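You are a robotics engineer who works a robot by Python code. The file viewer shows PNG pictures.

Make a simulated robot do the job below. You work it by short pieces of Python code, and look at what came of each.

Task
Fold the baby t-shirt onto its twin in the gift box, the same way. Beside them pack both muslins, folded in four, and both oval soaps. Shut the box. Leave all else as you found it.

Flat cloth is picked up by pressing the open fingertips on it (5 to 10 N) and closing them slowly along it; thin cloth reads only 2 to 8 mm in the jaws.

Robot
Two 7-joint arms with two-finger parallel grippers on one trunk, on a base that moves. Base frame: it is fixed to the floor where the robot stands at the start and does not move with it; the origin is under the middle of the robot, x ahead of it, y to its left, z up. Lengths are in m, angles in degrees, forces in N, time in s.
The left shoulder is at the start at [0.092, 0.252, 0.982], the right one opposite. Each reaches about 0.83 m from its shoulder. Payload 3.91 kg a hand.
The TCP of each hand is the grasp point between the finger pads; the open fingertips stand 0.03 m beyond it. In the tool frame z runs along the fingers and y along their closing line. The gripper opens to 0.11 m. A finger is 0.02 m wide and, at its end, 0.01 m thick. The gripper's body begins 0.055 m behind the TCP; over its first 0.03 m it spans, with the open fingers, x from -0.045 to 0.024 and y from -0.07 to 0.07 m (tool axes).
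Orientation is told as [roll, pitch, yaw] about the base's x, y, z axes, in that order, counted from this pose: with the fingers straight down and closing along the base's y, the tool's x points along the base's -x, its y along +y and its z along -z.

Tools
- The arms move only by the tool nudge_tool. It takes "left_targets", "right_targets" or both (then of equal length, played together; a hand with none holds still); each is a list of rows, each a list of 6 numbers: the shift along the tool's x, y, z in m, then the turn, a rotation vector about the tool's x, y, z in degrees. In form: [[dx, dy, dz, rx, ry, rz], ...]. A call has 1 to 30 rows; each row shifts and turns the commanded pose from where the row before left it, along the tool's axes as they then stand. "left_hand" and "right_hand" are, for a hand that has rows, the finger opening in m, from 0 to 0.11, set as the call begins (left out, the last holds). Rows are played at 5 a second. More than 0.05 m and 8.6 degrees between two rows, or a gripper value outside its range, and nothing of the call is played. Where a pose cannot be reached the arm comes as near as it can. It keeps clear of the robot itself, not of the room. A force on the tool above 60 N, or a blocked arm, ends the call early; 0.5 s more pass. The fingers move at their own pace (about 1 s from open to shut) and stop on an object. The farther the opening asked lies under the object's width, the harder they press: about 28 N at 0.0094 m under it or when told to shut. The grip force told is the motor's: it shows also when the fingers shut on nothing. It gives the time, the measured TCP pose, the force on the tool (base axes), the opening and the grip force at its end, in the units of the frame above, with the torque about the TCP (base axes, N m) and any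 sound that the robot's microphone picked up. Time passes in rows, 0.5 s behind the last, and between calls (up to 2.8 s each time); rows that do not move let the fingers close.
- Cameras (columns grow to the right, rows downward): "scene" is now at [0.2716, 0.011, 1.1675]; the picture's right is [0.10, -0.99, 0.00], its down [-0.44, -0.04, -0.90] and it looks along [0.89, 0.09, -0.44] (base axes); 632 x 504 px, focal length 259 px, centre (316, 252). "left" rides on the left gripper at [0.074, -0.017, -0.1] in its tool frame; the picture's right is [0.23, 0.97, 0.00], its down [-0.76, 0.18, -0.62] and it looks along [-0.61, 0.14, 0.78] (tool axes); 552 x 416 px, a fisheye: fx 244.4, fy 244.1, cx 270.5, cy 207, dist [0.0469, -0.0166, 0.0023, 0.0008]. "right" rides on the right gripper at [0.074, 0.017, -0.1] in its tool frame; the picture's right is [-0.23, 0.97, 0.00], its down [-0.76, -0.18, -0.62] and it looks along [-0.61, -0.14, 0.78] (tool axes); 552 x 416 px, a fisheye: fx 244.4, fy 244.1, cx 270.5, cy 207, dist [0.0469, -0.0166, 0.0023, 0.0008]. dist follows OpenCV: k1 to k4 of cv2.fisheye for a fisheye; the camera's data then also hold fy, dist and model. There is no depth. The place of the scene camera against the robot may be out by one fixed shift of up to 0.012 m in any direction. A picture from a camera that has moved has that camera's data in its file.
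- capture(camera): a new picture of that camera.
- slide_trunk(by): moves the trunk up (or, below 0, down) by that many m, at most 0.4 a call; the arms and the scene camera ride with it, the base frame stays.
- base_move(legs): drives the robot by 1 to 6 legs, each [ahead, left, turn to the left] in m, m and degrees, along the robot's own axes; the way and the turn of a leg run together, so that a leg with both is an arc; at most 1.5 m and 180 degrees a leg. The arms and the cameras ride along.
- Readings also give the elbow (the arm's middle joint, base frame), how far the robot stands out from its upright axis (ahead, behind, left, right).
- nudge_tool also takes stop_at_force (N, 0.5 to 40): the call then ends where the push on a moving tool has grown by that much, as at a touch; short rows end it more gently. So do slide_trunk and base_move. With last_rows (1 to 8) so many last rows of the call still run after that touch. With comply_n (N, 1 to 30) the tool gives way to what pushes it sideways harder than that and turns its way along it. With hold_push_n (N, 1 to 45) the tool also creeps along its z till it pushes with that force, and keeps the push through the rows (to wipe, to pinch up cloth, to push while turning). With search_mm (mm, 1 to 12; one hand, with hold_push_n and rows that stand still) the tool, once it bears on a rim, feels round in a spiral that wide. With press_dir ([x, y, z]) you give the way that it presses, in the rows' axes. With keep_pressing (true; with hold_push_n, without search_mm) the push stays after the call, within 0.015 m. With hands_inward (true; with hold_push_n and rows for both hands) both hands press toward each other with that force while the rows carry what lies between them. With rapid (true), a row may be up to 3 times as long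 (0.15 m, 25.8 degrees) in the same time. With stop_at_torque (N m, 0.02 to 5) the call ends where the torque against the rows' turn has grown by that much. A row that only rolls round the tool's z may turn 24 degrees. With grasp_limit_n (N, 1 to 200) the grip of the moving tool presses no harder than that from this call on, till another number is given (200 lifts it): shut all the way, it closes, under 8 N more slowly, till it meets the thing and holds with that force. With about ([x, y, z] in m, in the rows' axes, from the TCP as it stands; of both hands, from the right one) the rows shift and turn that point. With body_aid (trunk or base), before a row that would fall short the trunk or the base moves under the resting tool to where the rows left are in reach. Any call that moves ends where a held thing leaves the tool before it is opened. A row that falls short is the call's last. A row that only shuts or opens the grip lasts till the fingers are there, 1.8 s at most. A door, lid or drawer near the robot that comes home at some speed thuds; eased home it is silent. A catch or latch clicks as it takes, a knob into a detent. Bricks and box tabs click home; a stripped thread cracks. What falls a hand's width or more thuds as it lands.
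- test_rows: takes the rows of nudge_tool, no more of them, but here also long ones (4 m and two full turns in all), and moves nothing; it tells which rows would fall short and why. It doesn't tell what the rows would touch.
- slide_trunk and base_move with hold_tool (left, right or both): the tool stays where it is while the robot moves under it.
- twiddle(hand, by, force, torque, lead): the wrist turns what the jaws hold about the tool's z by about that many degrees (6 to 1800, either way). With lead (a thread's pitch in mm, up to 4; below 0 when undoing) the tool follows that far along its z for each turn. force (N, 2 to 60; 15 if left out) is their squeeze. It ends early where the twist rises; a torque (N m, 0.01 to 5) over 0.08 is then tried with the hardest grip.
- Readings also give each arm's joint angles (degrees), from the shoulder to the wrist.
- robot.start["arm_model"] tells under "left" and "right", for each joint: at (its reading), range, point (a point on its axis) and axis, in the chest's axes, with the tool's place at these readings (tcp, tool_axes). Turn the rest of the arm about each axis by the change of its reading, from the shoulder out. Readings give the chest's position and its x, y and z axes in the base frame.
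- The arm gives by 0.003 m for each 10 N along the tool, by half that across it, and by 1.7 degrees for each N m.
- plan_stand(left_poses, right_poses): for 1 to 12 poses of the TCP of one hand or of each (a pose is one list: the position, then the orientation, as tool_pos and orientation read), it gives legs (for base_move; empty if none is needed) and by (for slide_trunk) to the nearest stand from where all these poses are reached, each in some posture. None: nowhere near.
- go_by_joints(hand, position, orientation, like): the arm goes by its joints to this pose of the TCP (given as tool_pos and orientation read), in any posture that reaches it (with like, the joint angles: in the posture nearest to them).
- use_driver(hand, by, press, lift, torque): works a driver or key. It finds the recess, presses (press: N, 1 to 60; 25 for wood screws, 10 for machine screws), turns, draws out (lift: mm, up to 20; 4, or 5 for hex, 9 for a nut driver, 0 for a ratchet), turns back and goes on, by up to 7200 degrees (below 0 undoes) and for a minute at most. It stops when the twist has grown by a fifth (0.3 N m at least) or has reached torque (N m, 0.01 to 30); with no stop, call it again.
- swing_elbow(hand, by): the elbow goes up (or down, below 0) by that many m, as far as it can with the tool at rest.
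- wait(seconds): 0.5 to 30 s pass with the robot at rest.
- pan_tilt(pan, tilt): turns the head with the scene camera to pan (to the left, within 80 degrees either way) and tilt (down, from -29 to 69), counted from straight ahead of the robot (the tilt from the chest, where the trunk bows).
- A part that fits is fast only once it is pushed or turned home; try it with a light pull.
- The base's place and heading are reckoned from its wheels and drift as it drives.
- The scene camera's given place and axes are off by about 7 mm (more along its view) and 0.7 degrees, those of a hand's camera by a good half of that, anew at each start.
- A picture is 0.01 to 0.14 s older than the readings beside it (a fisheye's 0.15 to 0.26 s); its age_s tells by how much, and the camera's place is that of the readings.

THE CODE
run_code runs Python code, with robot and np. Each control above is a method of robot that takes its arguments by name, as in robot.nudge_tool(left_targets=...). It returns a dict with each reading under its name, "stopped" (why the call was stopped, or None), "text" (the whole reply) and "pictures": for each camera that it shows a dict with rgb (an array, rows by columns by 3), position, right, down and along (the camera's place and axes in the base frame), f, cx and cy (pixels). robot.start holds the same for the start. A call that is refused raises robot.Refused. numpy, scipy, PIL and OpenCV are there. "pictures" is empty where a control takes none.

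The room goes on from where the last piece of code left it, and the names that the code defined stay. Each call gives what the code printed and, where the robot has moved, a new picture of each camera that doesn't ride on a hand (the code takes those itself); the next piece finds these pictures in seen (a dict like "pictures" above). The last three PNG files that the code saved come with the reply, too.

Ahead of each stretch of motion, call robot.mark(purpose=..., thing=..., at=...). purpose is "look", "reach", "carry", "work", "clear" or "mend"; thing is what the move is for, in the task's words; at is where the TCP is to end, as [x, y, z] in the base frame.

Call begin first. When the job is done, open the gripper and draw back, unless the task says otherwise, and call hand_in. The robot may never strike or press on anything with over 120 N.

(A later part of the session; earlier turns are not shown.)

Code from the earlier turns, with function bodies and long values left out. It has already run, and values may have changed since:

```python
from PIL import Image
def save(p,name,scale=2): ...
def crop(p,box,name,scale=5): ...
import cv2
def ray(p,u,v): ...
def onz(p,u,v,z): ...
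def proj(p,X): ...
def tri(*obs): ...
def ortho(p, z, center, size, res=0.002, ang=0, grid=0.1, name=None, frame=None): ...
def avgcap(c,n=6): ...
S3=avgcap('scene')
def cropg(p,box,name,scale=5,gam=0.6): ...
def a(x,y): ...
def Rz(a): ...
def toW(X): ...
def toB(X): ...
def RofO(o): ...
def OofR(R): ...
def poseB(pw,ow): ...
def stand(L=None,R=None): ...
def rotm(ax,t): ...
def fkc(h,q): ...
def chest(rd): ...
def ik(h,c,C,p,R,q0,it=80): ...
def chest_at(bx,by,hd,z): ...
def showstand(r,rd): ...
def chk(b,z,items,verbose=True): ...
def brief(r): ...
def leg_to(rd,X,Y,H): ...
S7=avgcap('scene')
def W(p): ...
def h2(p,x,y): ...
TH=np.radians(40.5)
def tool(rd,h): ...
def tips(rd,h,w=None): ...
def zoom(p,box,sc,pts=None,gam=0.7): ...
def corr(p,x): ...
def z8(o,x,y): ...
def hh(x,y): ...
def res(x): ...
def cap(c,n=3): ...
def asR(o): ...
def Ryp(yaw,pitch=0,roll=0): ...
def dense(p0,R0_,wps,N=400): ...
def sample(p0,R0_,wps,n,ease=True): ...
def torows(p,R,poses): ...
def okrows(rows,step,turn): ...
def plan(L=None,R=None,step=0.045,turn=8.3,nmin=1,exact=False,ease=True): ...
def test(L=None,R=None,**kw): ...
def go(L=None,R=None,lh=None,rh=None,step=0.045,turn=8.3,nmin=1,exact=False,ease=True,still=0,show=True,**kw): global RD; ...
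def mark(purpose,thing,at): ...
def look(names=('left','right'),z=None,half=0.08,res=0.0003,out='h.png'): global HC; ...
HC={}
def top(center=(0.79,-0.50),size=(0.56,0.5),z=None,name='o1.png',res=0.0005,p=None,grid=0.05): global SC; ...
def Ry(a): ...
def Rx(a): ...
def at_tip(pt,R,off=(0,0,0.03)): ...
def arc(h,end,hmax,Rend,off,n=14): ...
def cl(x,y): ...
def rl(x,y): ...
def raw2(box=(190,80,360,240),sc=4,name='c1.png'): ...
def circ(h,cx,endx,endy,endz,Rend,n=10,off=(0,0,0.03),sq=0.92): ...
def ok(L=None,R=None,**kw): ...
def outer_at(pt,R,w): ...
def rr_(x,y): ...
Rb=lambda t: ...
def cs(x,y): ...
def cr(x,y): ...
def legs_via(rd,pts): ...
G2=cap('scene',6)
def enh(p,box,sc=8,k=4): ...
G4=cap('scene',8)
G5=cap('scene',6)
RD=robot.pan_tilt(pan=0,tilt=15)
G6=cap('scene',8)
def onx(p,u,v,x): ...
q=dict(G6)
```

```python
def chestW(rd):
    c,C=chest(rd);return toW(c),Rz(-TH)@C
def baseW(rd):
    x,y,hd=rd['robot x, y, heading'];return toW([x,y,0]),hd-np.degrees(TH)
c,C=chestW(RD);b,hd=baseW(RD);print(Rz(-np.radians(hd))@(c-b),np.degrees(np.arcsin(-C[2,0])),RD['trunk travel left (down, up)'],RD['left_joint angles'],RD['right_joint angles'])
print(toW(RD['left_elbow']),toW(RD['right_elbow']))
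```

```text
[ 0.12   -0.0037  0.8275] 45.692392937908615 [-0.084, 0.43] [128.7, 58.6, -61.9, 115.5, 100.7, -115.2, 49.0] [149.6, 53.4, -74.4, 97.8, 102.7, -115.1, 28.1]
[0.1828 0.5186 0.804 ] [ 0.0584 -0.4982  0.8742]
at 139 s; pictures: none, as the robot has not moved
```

```python
def rel(p,o=None,rd=None):
    b,hd=baseW(rd or RD);Rb_=Rz(np.radians(hd));return (b+Rb_@np.array(p,float),Rb_@asR(o))
mark("reach","muslins",(0.55,0.52,0.64))
RD=robot.slide_trunk(by=-0.07);brief(RD)
Lw=[rel((0.53,0.13,0.655),Ryp(0,-55))];Rw=[rel((0.53,-0.13,0.655),Ryp(0,-55))]
if ok(Lw,Rw):
    go(Lw,Rw,lh=0.04,rh=0.04)
    print(toW(RD['left_elbow']),toW(RD['right_elbow']),RD['left_joint angles'],RD['right_joint angles'],RD['stands out'])
    c,C=chestW(RD);b,hd=baseW(RD);print(Rz(-np.radians(hd))@(c-b),np.degrees(np.arcsin(-C[2,0])))
    G7=cap('scene',8);Image.fromarray(zoom(G7,(0,0,632,504),2,gam=0.6)).save('s.png')
    HC['left']=cap('left',6);HC['right']=cap('right',6);Image.fromarray(np.hstack([zoom(HC[h],(0,0,552,300),1.4,gam=0.6)[::-1,::-1] for h in('left','right')])).save('c1.png')
```

```text
l W[0.3118 0.2785 0.6609] o[  0.2   5.2 -17.8] F[-0.   0.1  0.1] w 0.0163 f 0.0
r W[ 0.2866 -0.3425  0.7513] o[-0.1  0.2 12.3] F[0.1 0.3 0.1] w 0.0498 f 0.0
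t 140.6 base W[-0.2163  0.0506] -7.9 chest z 0.765 stopped: None
l W[0.3291 0.1053 0.6549] o[  0.  -54.5  -7.7] F[-0.4  1.2  0. ] w 0.0405 f 0.0
r W[ 0.2916 -0.1512  0.6539] o[ -0.1 -55.   -7.9] F[-0.3 -0.2  0.8] w 0.0397 f 0.1
t 143.1 base W[-0.2163  0.0506] -7.9 chest z 0.766 stopped: None
left joints allow a turn about the tool's z of: [0.0, 0.0]
right joints allow a turn about the tool's z of: [90.0, -290.0]
[0.2686 0.4177 0.7241] [ 0.1544 -0.4368  0.752 ] [131.1, 38.0, -80.1, 143.7, 36.5, -107.0, 92.8] [137.7, 37.1, -87.1, 143.6, 38.2, -104.6, 98.3] [0.56, 0.31, 0.5, 0.49]
[ 0.1372 -0.0039  0.7657] 47.680329831036794
at 143 s; pictures: scene, s.png, c1.png
```

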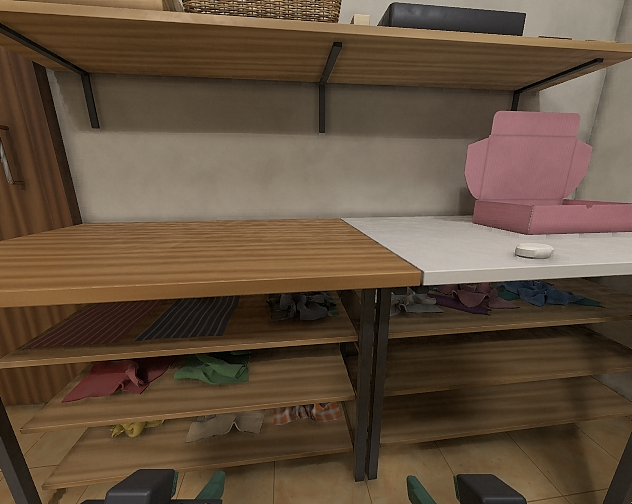

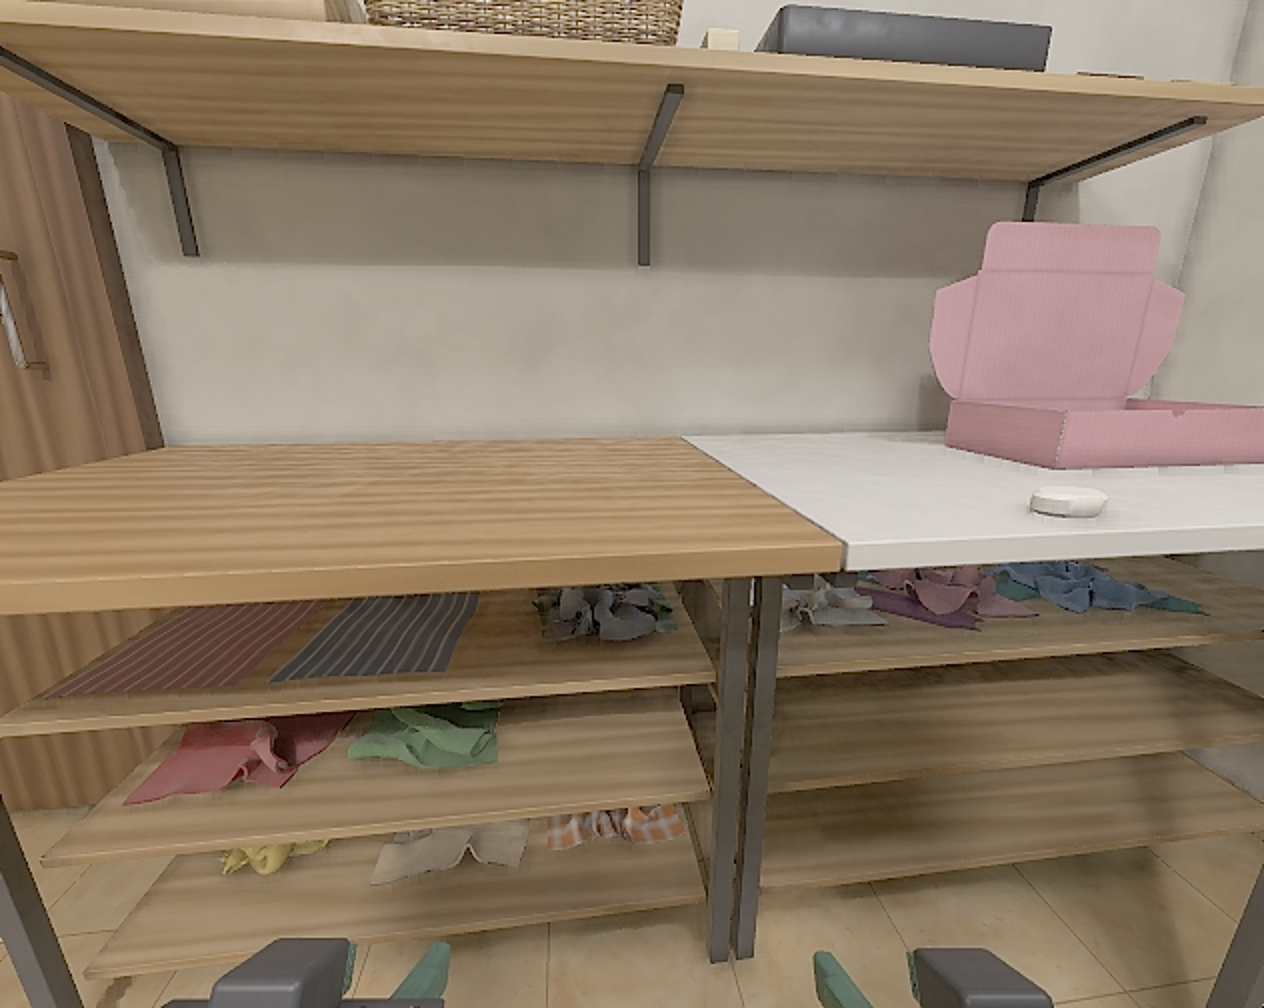

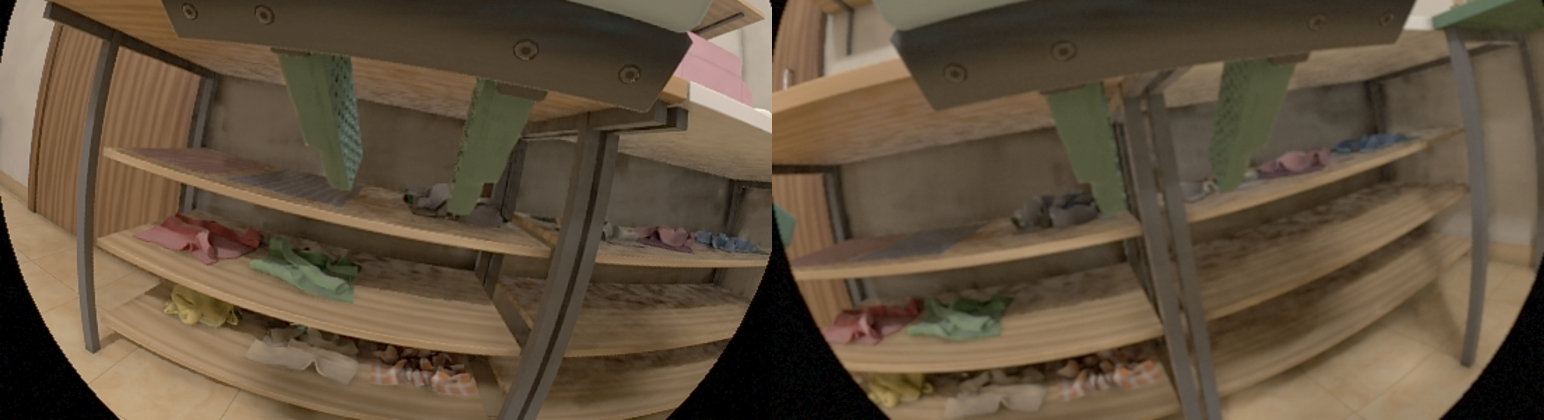

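```python
print('blue FL',tri((G6,*hh(287,713)),(G7,*hh(271,682))),'blue FR',tri((G6,*hh(456,700)),(G7,*hh(447,671))))
def gq(p,g=0.5):
    q=dict(p);q['rgb']=(255*(p['rgb']/255.)**g).astype(np.uint8);return q
ortho(gq(G7),0.54,(0.97,0.2),(1.2,0.6),res=0.001,name='o1.png');
ortho(gq(HC['left']),0.54,(0.97,0.2),(1.2,0.6),res=0.001,name='o2.png');
Image.fromarray(np.vstack([zoom(G7,(0,285,350,365),3.7,gam=0.5),zoom(G7,(282,265,632,345),3.7,gam=0.5)])).save('c1.png')
```

```text
blue FL (array([0.8421, 0.4268, 0.5106]), [0.0009, 0.0009]) blue FR (array([0.8527, 0.1857, 0.4997]), [0.0004, 0.0004])
at 143 s; pictures: o1.png, o2.png, c1.png
```

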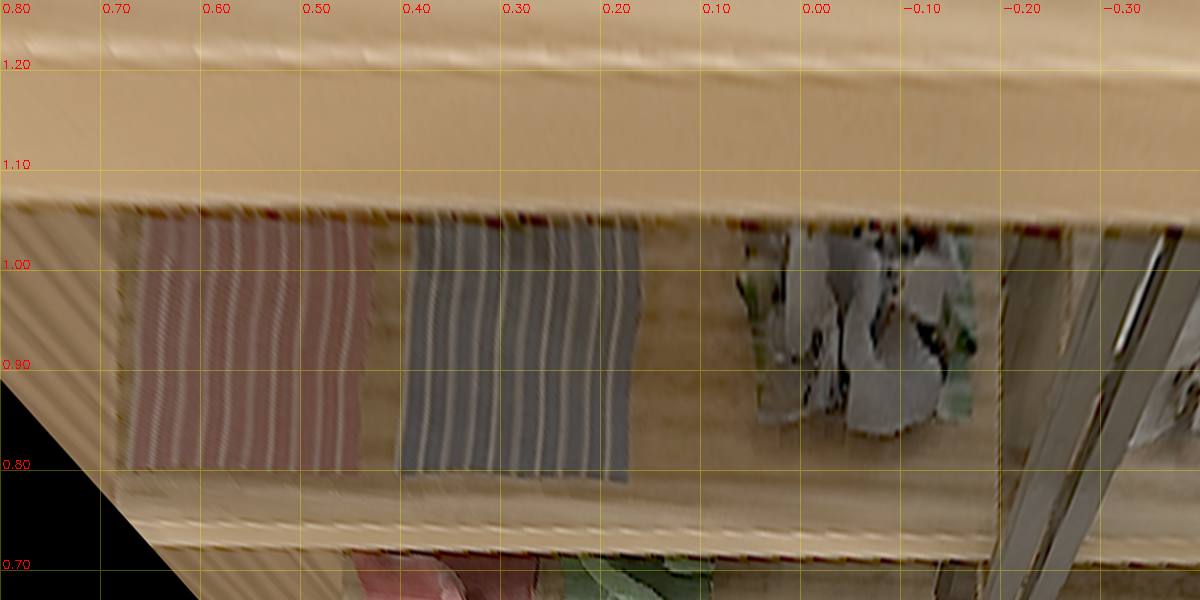

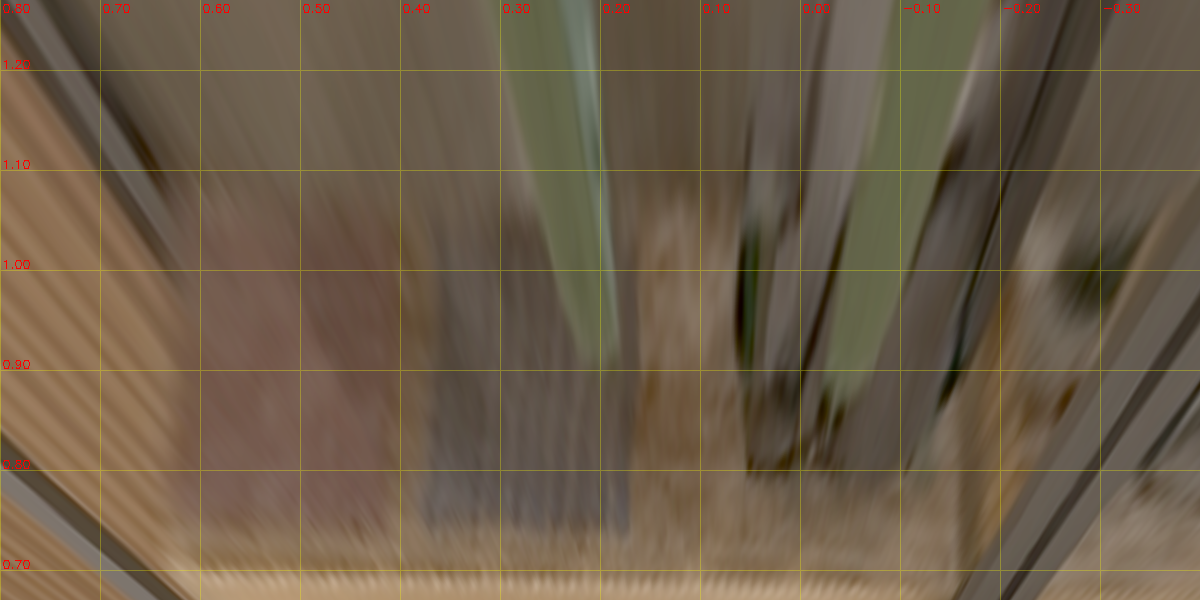

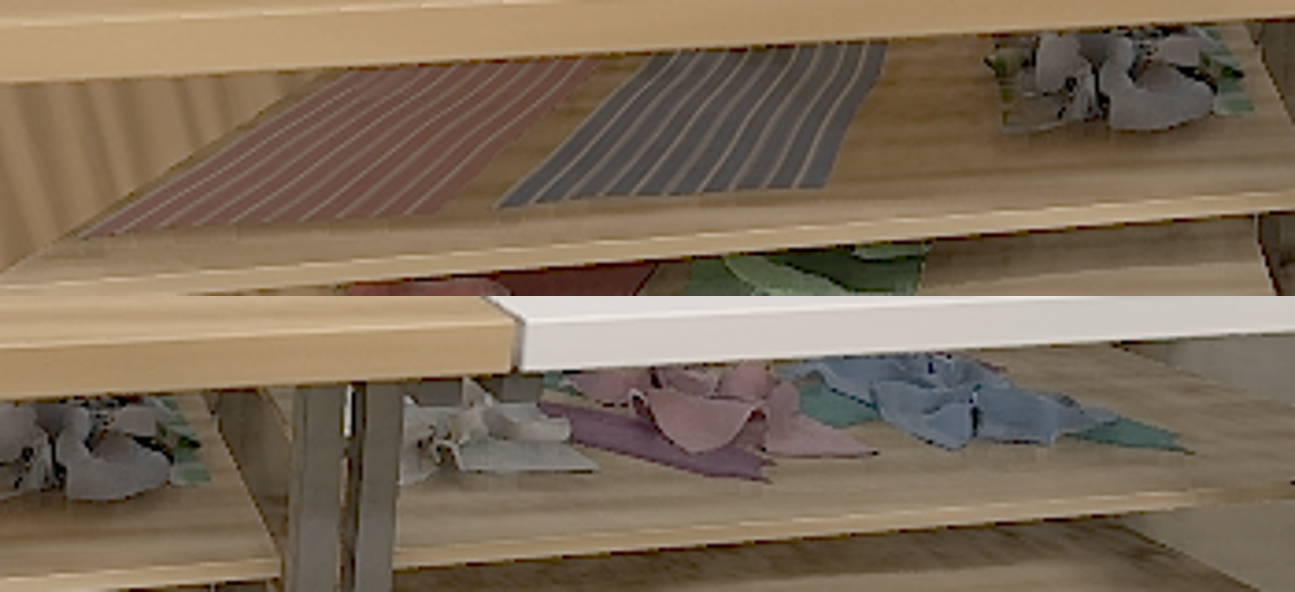

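```python
mark("look","muslins",(0.55,0.52,0.655))
RD=robot.base_move(legs=legs_via(RD,[(-0.02,0.40,0)]));brief(RD)
print(toW(RD['left_elbow']),toW(RD['right_elbow']))
G8=cap('scene',8);Image.fromarray(zoom(G8,(0,0,632,504),2,gam=0.6)).save('s.png')
HC['left']=cap('left',8);HC['right']=cap('right',8)
Image.fromarray(zoom(HC['left'],(0,0,552,300),2.4,gam=0.6)[::-1,::-1]).save('c1.png');Image.fromarray(zoom(HC['right'],(0,0,552,300),2.4,gam=0.6)[::-1,::-1]).save('c2.png')
```

```text
l W[0.5145 0.5361 0.6552] o[ -0.  -54.4   0. ] F[-0.5  1.2 -0.2] w 0.0405 f 0.0
r W[0.5116 0.2767 0.654 ] o[ -0.1 -55.   -0.1] F[-0.6  0.   1. ] w 0.0397 f 0.0
t 146.9 base W[-0.0217  0.4054] -0.2 chest z 0.766 stopped: None
[0.4122 0.8383 0.7238] [ 0.4135 -0.0255  0.752 ]
at 147 s; pictures: scene, s.png, c1.png, c2.png
```

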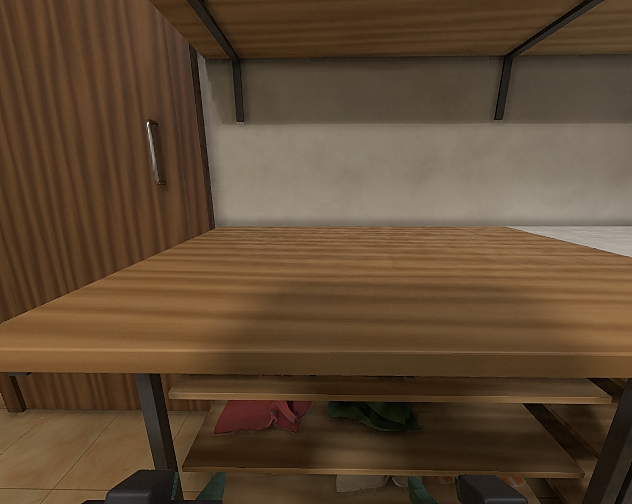

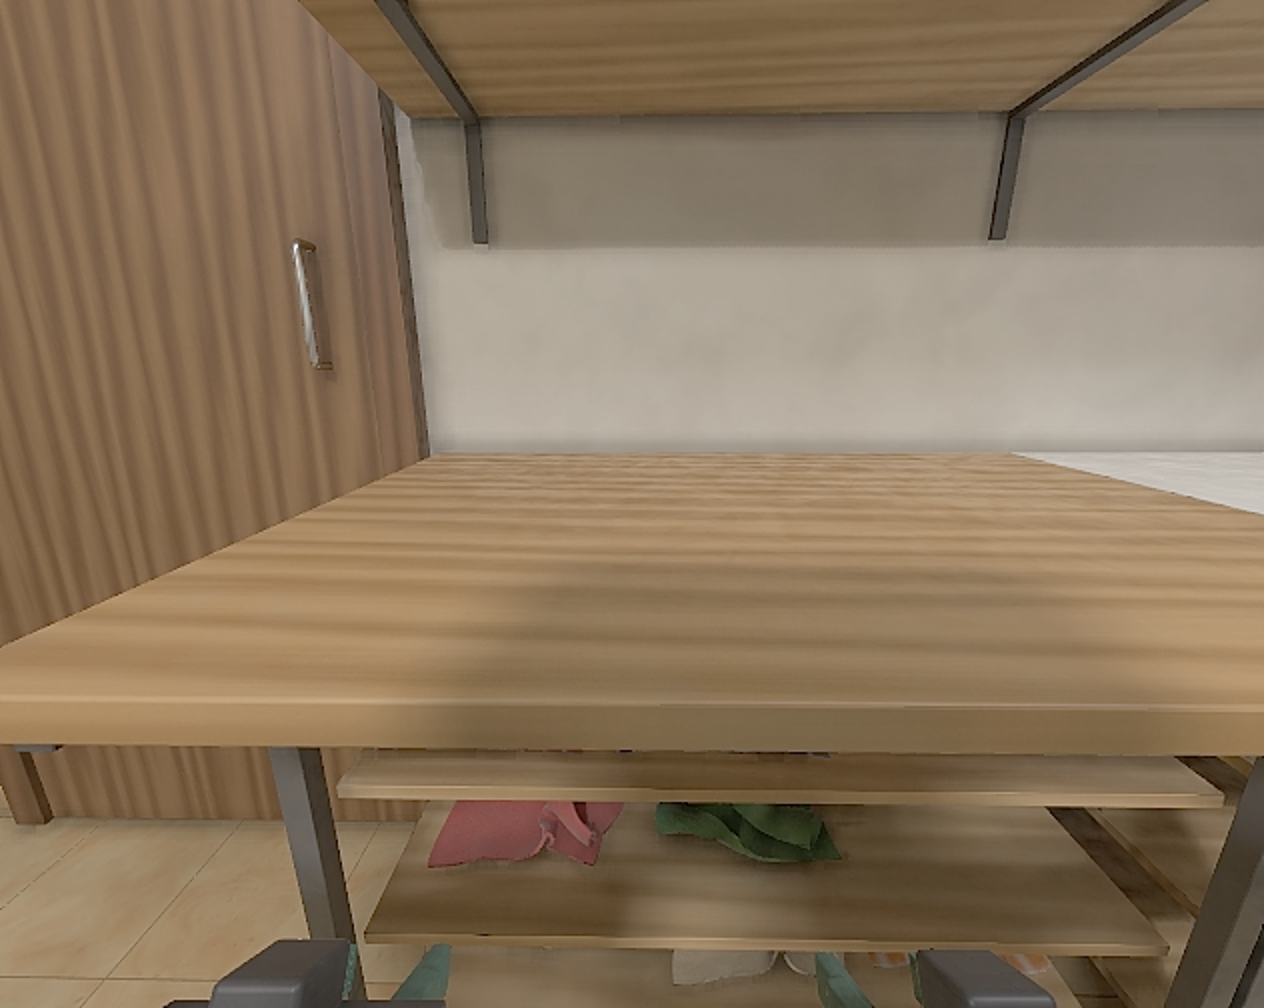

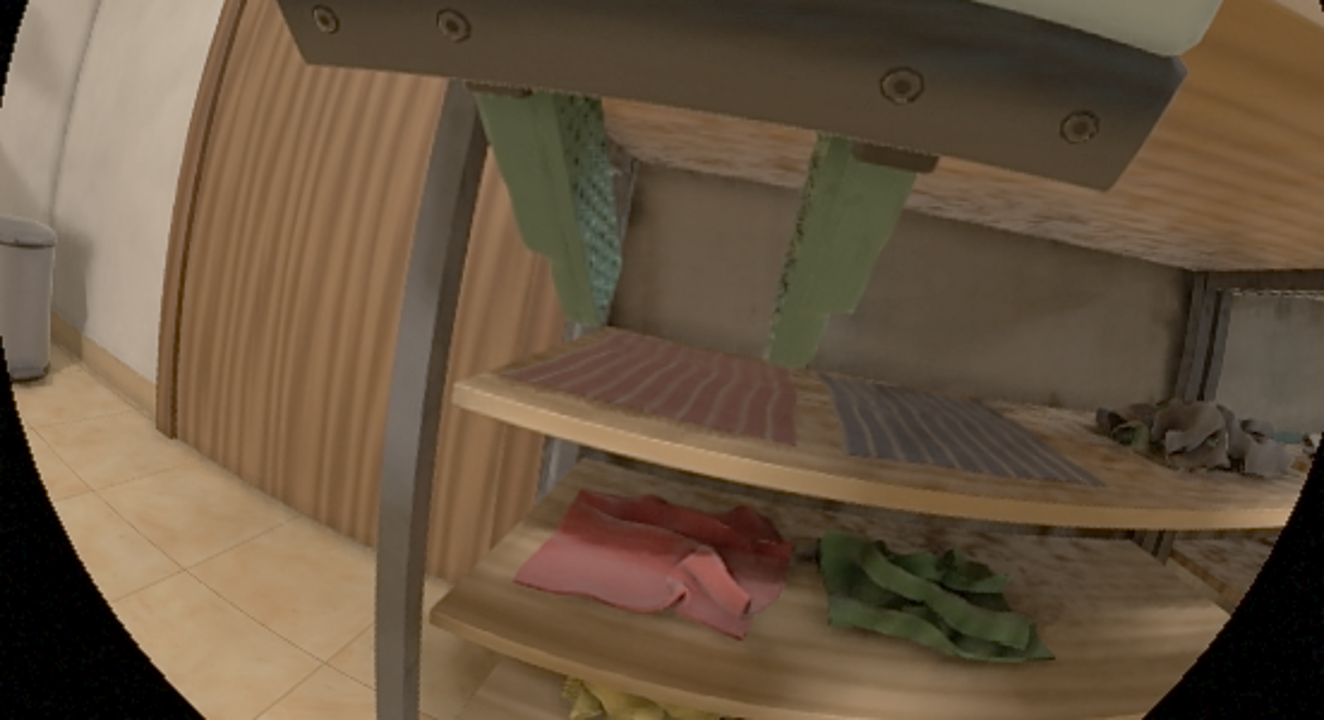

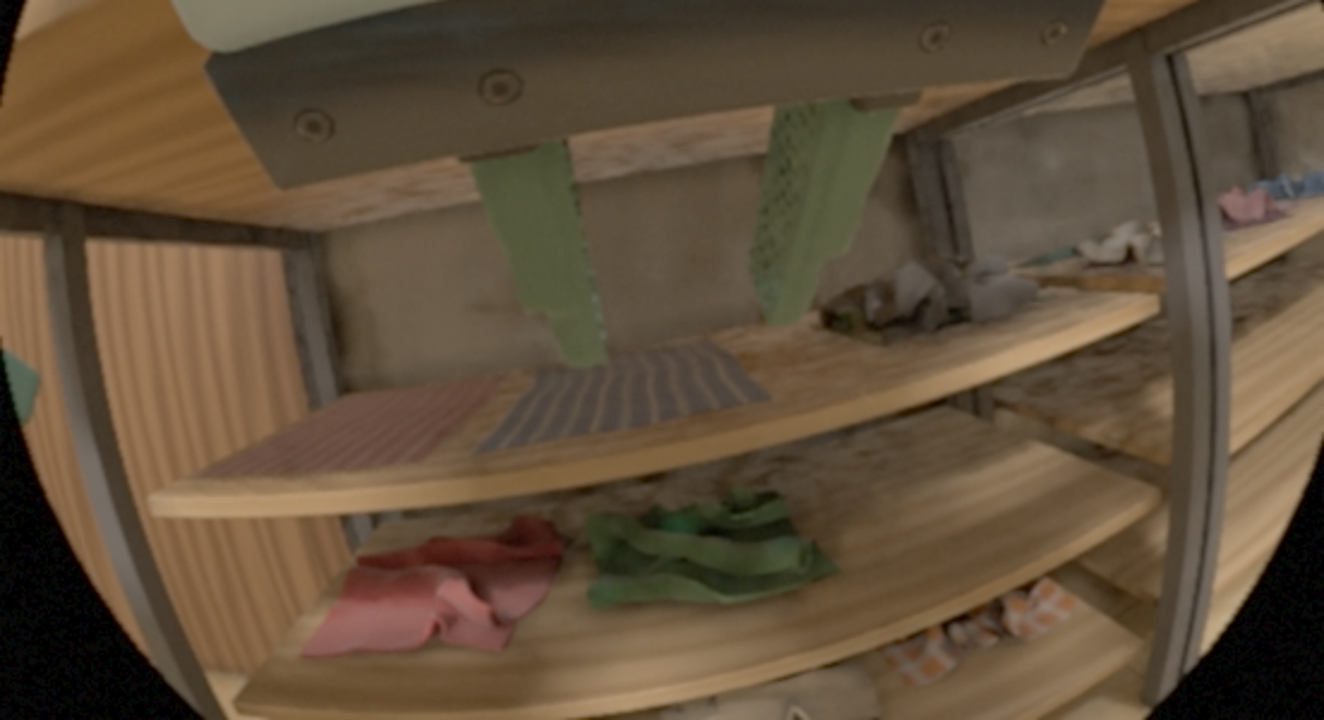

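```python
def fl(h,x,y): return (HC[h],552-x/2.4-.5,300-y/2.4-.5)
for nm,a_,b_ in [('navy FL',(848,456),(474,453)),('navy FR',(1106,486),(773,400)),('navy BL',(820,373),(545,368)),('navy BR',(985,401),(712,343)),('red FL',(495,374),(198,476)),('red BL',(608,326),(350,394)),('board FL',(454,385),(150,496))]:
    print(nm,tri(fl('left',*a_),fl('right',*b_)))
ortho(gq(G4,0.7),0.803,(0.88,0.2),(1.5,0.8),res=0.0012,name='o1.png',grid=0);
Image.fromarray(zoom(G5,(0,150,440,330),3,gam=0.8)).save('c1.png')
Image.fromarray(zoom(G2,(330,125,632,260),4.3,gam=0.7)).save('c2.png')
```

```text
navy FL (array([0.8416, 0.4194, 0.5196]), [0.0028, 0.0028])
navy FR (array([0.8427, 0.176 , 0.5173]), [0.0014, 0.0014])
navy BL (array([1.2414, 0.3969, 0.5156]), [0.0023, 0.0023])
navy BR (array([1.1943, 0.1574, 0.5178]), [0.0015, 0.0015])
red FL (array([0.8859, 0.732 , 0.5087]), [0.0025, 0.0025])
red BL (array([1.2899, 0.7273, 0.5132]), [0.0018, 0.0018])
board FL (array([0.8112, 0.7345, 0.5121]), [0.0027, 0.0027])
at 147 s; pictures: o1.png, c1.png, c2.png
```

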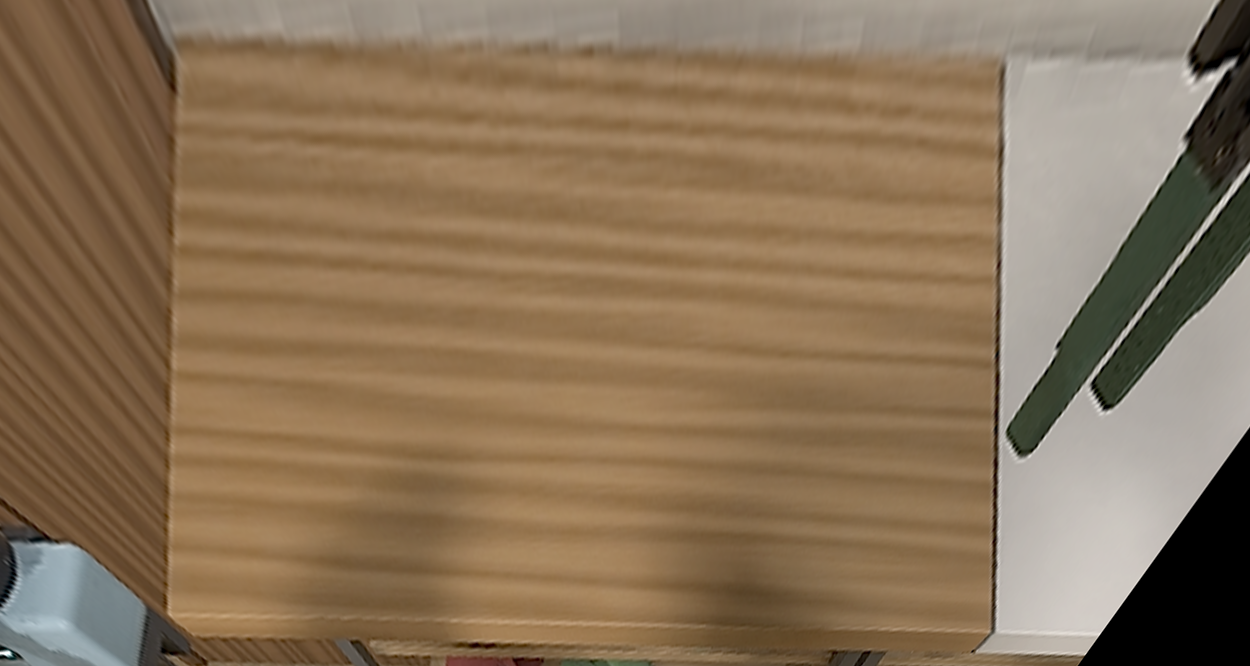

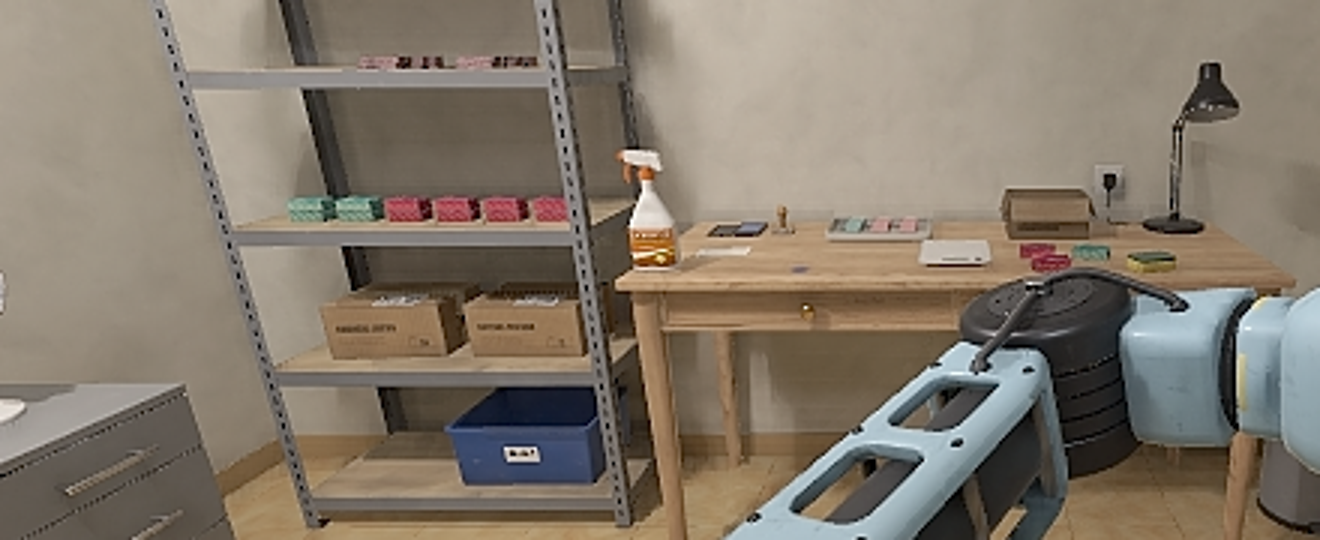

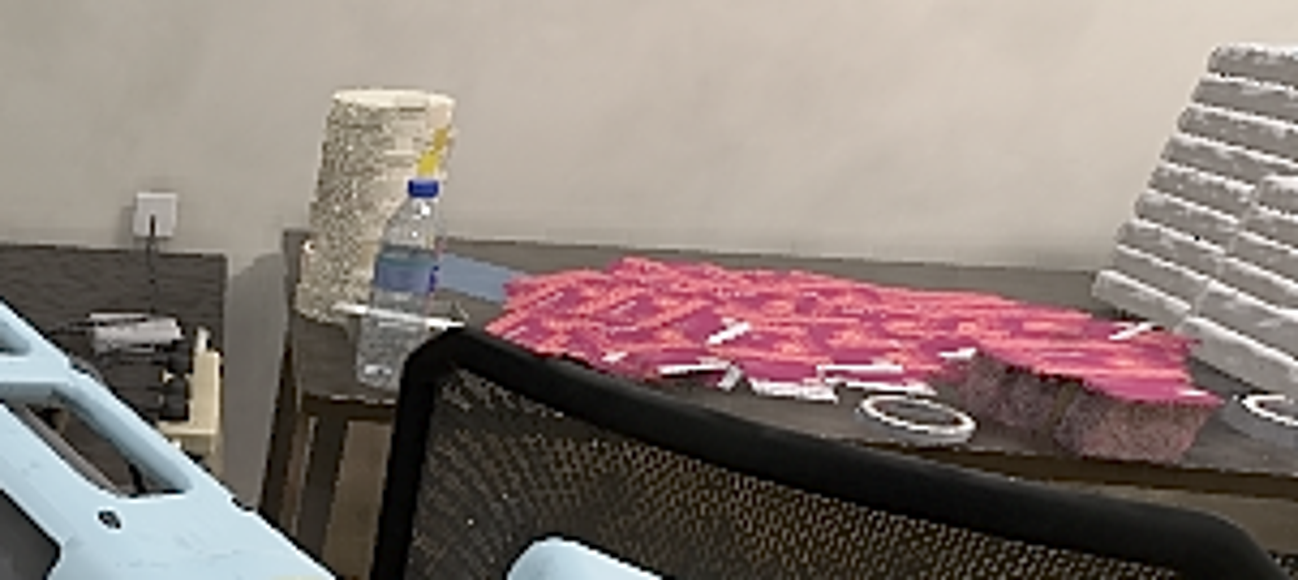

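```python
def hp(p,z,center,size,res,k=6):
    im=ortho(p,z,center,size,res=res,grid=0).astype(float).mean(2)+1
    a=im/cv2.GaussianBlur(im,(0,0),12);return np.clip(128+(a-1)*128*k,0,255).astype(np.uint8)
Image.fromarray(np.vstack([hp(W(S3),0.803,(0.88,-0.82),(1.25,0.75),0.001),hp(W(S7),0.803,(0.88,-0.82),(1.25,0.75),0.001)])).save('o1.png')
```

```text
at 147 s; pictures: o1.png
```

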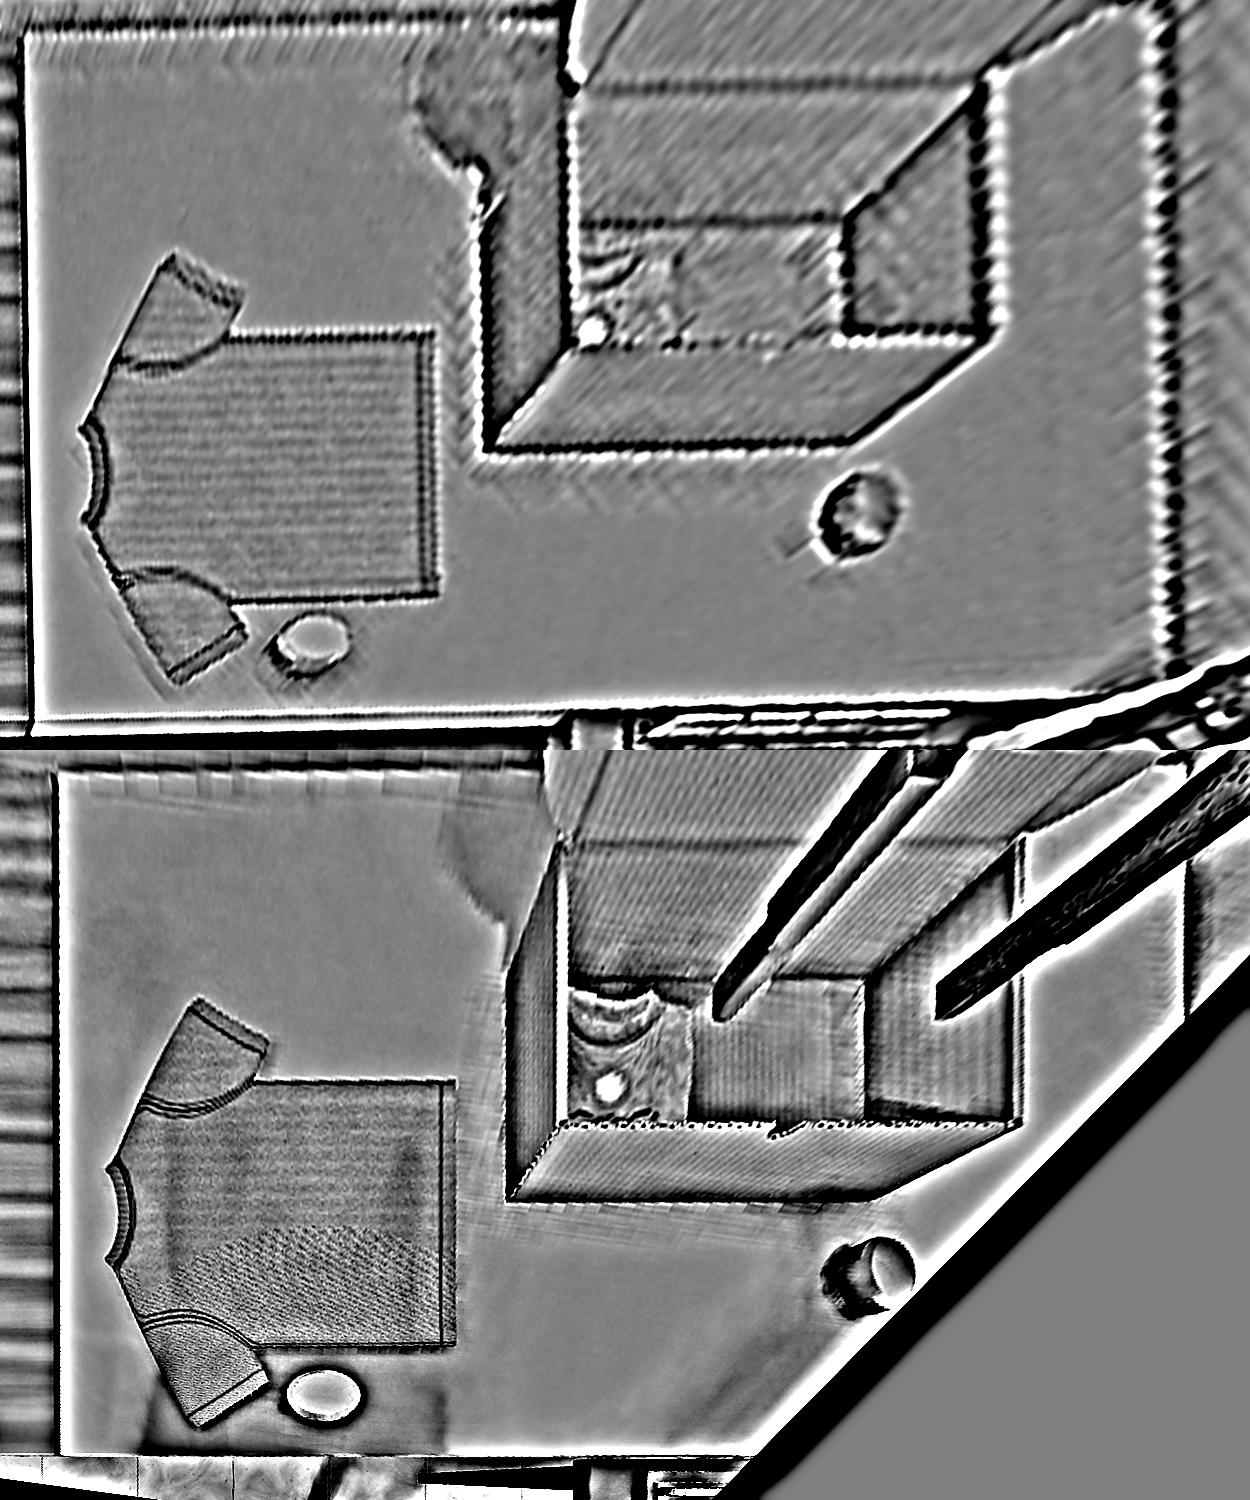

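```python
RD=robot.pan_tilt(pan=-55,tilt=10)
G9=cap('scene',8);Image.fromarray(zoom(G9,(0,0,632,504),2,gam=0.7)).save('s.png')
```

```text
at 149 s; pictures: scene, s.png
```

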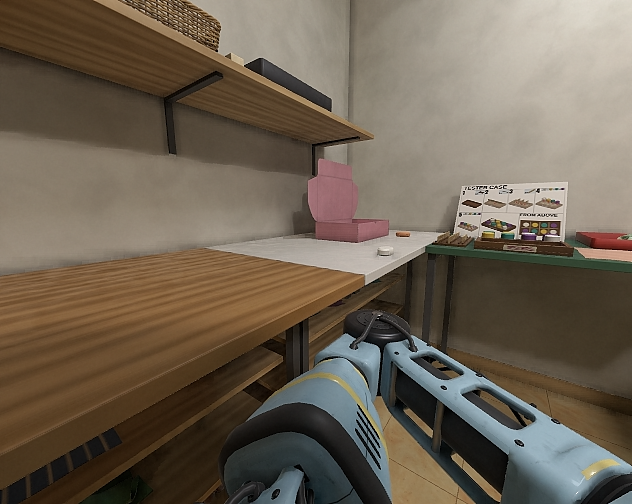

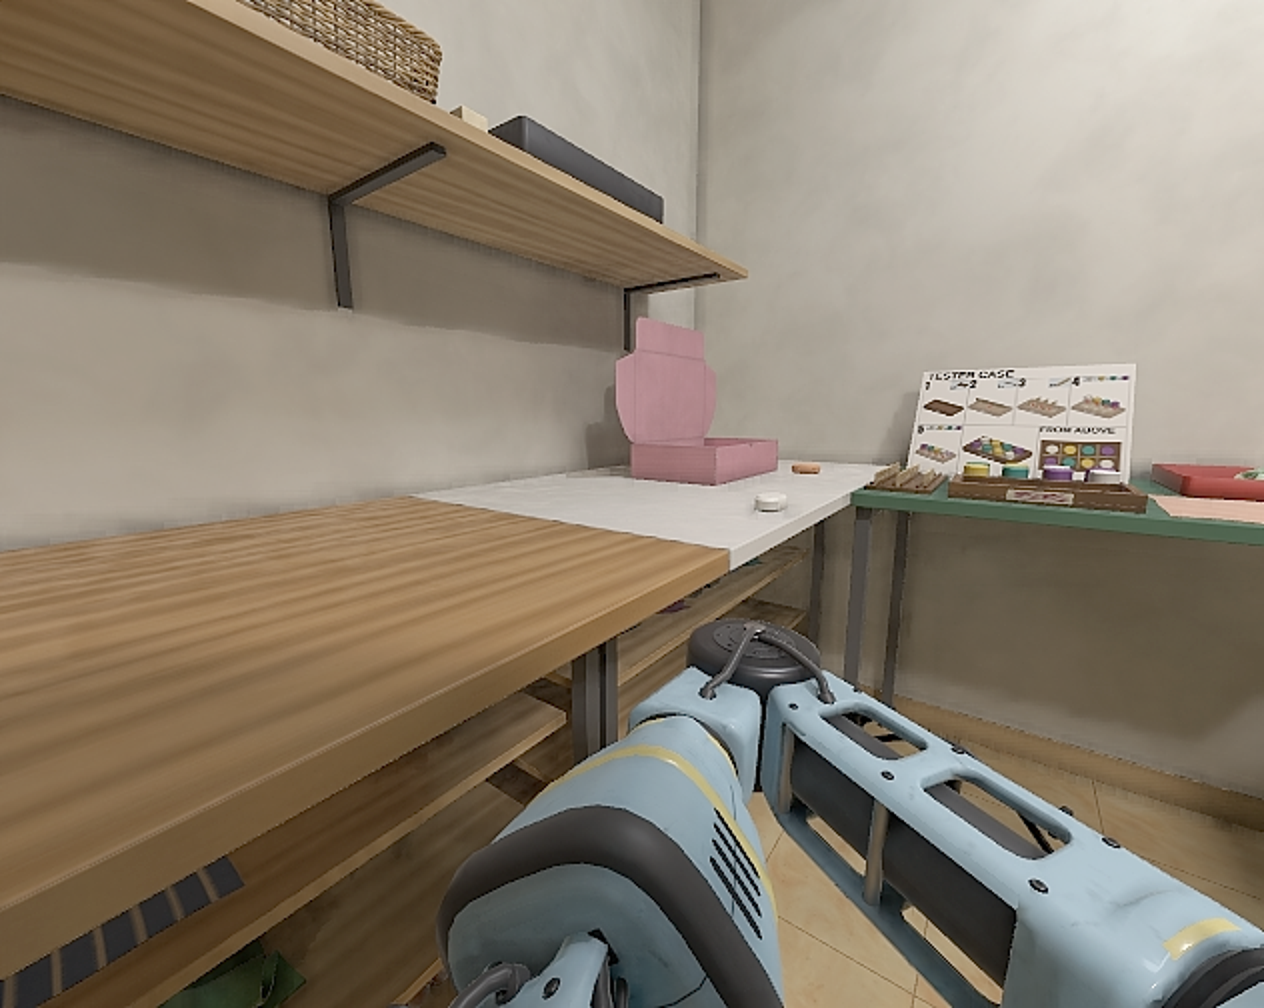

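```python
mark("look","muslins",(0.45,0.0,1.70))
RD=robot.base_move(legs=legs_via(RD,[(-0.14,-0.10,0)]));brief(RD)
RD=robot.slide_trunk(by=0.40);brief(RD)
RD=robot.slide_trunk(by=0.09);brief(RD);print(RD['trunk travel left (down, up)'],RD['left_joint angles'],RD['right_joint angles'])
Lw=[rel((0.50,0.15,1.45),Ryp(0,-50)),rel((0.50,0.15,1.68),Ryp(0,-45))]
print(ok(Lw))
```

```text
l W[0.3938 0.0181 0.6548] o[ -0.  -54.4  -0.3] F[-0.5  1.  -0.2] w 0.0405 f 0.0
r W[ 0.3899 -0.2412  0.6538] o[ -0.1 -55.   -0.4] F[-0.3 -0.2  0.9] w 0.0397 f 0.0
t 153.6 base W[-0.1439 -0.1115] -0.5 chest z 0.765 stopped: None
l W[0.3937 0.0181 1.0536] o[ -0.1 -54.5  -0.5] F[-0.7  1.1  0.1] w 0.0405 f 0.0
r W[ 0.3898 -0.2419  1.0525] o[ -0.1 -55.1  -0.5] F[-0.6 -0.3  0.9] w 0.0397 f 0.1
t 159.1 base W[-0.1439 -0.1116] -0.5 chest z 1.161 stopped: None
l W[0.3942 0.0181 1.1423] o[  0.2 -54.2  -0.3] F[-0.3  0.9  0. ] w 0.0405 f 0.2
r W[ 0.3904 -0.2414  1.1419] o[ -0.  -54.7  -0.2] F[-0.2  0.4  1.1] w 0.0397 f 0.1
t 160.8 base W[-0.1439 -0.1116] -0.5 chest z 1.256 stopped: None
[-0.505, 0.01] [55.3, 15.3, -35.6, 116.2, 7.3, -100.5, 39.2] [55.9, 15.9, -37.4, 116.4, 7.7, -99.9, 40.8]
left hand would fall short: row 15, 16 (row 15: the arm is stretched; short by 0.013 m and 0.0 degrees; no clear posture reaches the last pose from here; it does with the base 0.212 m ahead and -0.212 to the left; it does with the tool turned by [19.0, -23.0, 0.0] degrees about the base axes; with body_aid the robot looks for a place from which the rows are in reach)
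False
at 161 s; pictures: scene
```

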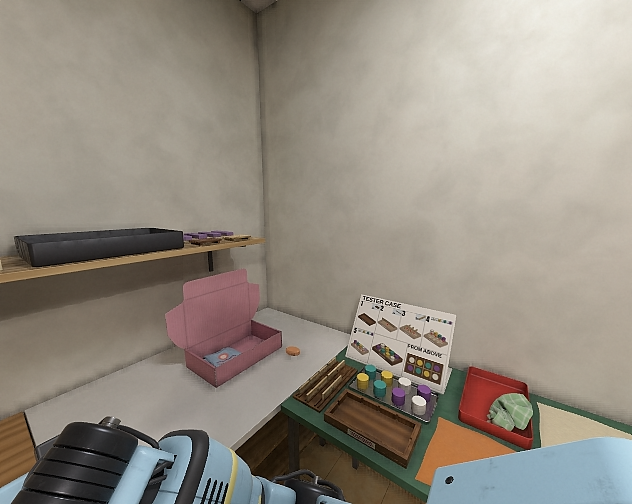

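```python
RD=robot.pan_tilt(pan=0,tilt=8)
G10=cap('scene',8);Image.fromarray(zoom(G10,(0,150,632,330),2.2,gam=0.7)).save('s.png');print(G10['position'])
Lw=[rel((0.56,0.17,1.45),Ryp(0,-55)),rel((0.60,0.20,1.68),Ryp(0,-62))]
if ok(Lw):
    go(Lw,step=0.048)
    HC['left']=cap('left',8);Image.fromarray(zoom(HC['left'],(0,0,552,300),2.5,gam=0.7)[::-1,::-1]).save('c1.png')
```

```text
[-0.0144 -0.1117  1.498 ]
left hand would fall short: row 15, 16 (row 15: the arm is stretched; short by 0.013 m and 0.0 degrees; no clear posture reaches the last pose from here; it does with the base 0.2 m ahead and 0.0 to the left; it does with the tool turned by [19.0, -23.0, 0.0] degrees about the base axes; with body_aid the robot looks for a place from which the rows are in reach)
at 162 s; pictures: scene, s.png
```

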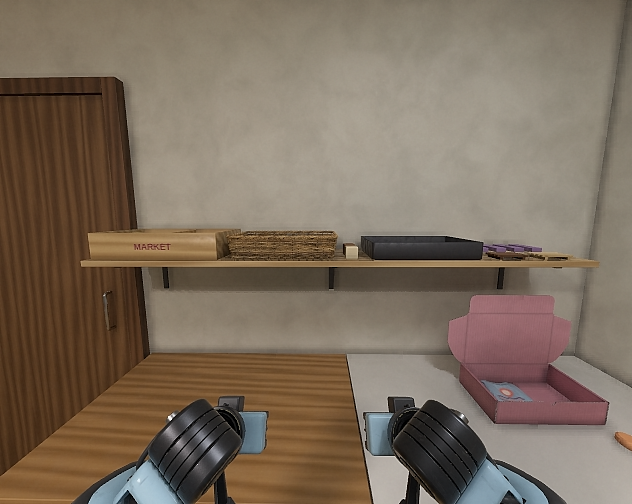

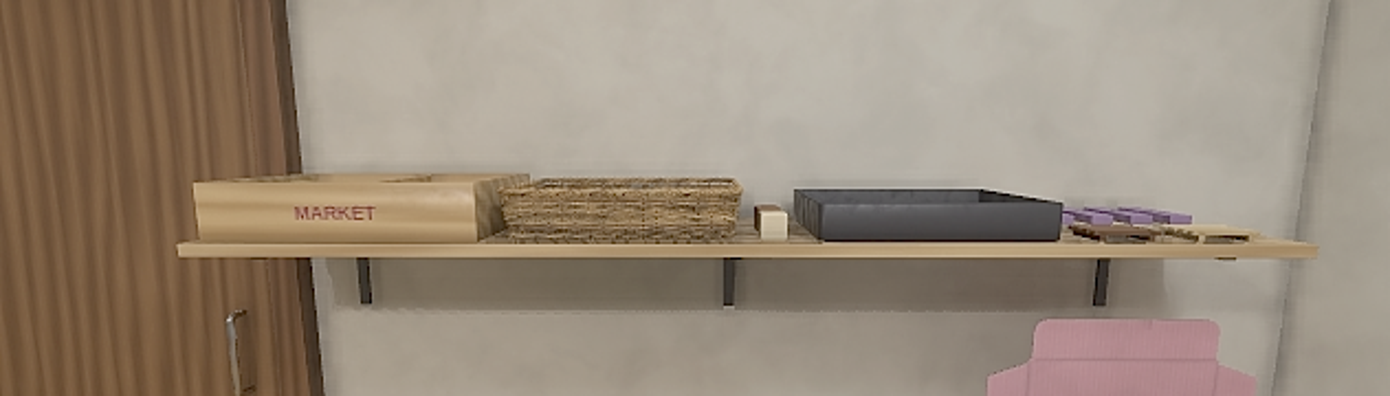

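```python
Lw=[rel((0.54,0.17,1.45),Ryp(0,-55)),rel((0.55,0.20,1.68),Ryp(0,-60))]
if ok(Lw):
    go(Lw,step=0.048)
    RD=robot.base_move(legs=legs_via(RD,[(0.27,-0.25,0)]));brief(RD)
    HC['left']=cap('left',8);Image.fromarray(zoom(HC['left'],(0,0,552,300),2.5,gam=0.7)[::-1,::-1]).save('c1.png')
```

```text
l W[0.4058 0.0856 1.6794] o[ -0.5 -60.3  -0.4] F[-0.6  1.  -0.1] w 0.0405 f 0.1
r W[ 0.3896 -0.2412  1.1442] o[  0.  -54.9  -0.3] F[0.1 0.4 0.6] w 0.0397 f 0.1
t 166.2 base W[-0.1439 -0.1116] -0.4 chest z 1.253 stopped: None
left joints allow a turn about the tool's z of: [0.0, 0.0]
l W[ 0.8214 -0.0567  1.6803] o[ -0.5 -60.5  -0.3] F[-0.7  1.1  0.3] w 0.0405 f 0.0
r W[ 0.8066 -0.3841  1.1449] o[  0.  -55.   -0.3] F[-0.6 -0.   0.6] w 0.0397 f 0.1
t 169.0 base W[ 0.2749 -0.2503] -0.3 chest z 1.253 stopped: None
at 169 s; pictures: scene, c1.png
```

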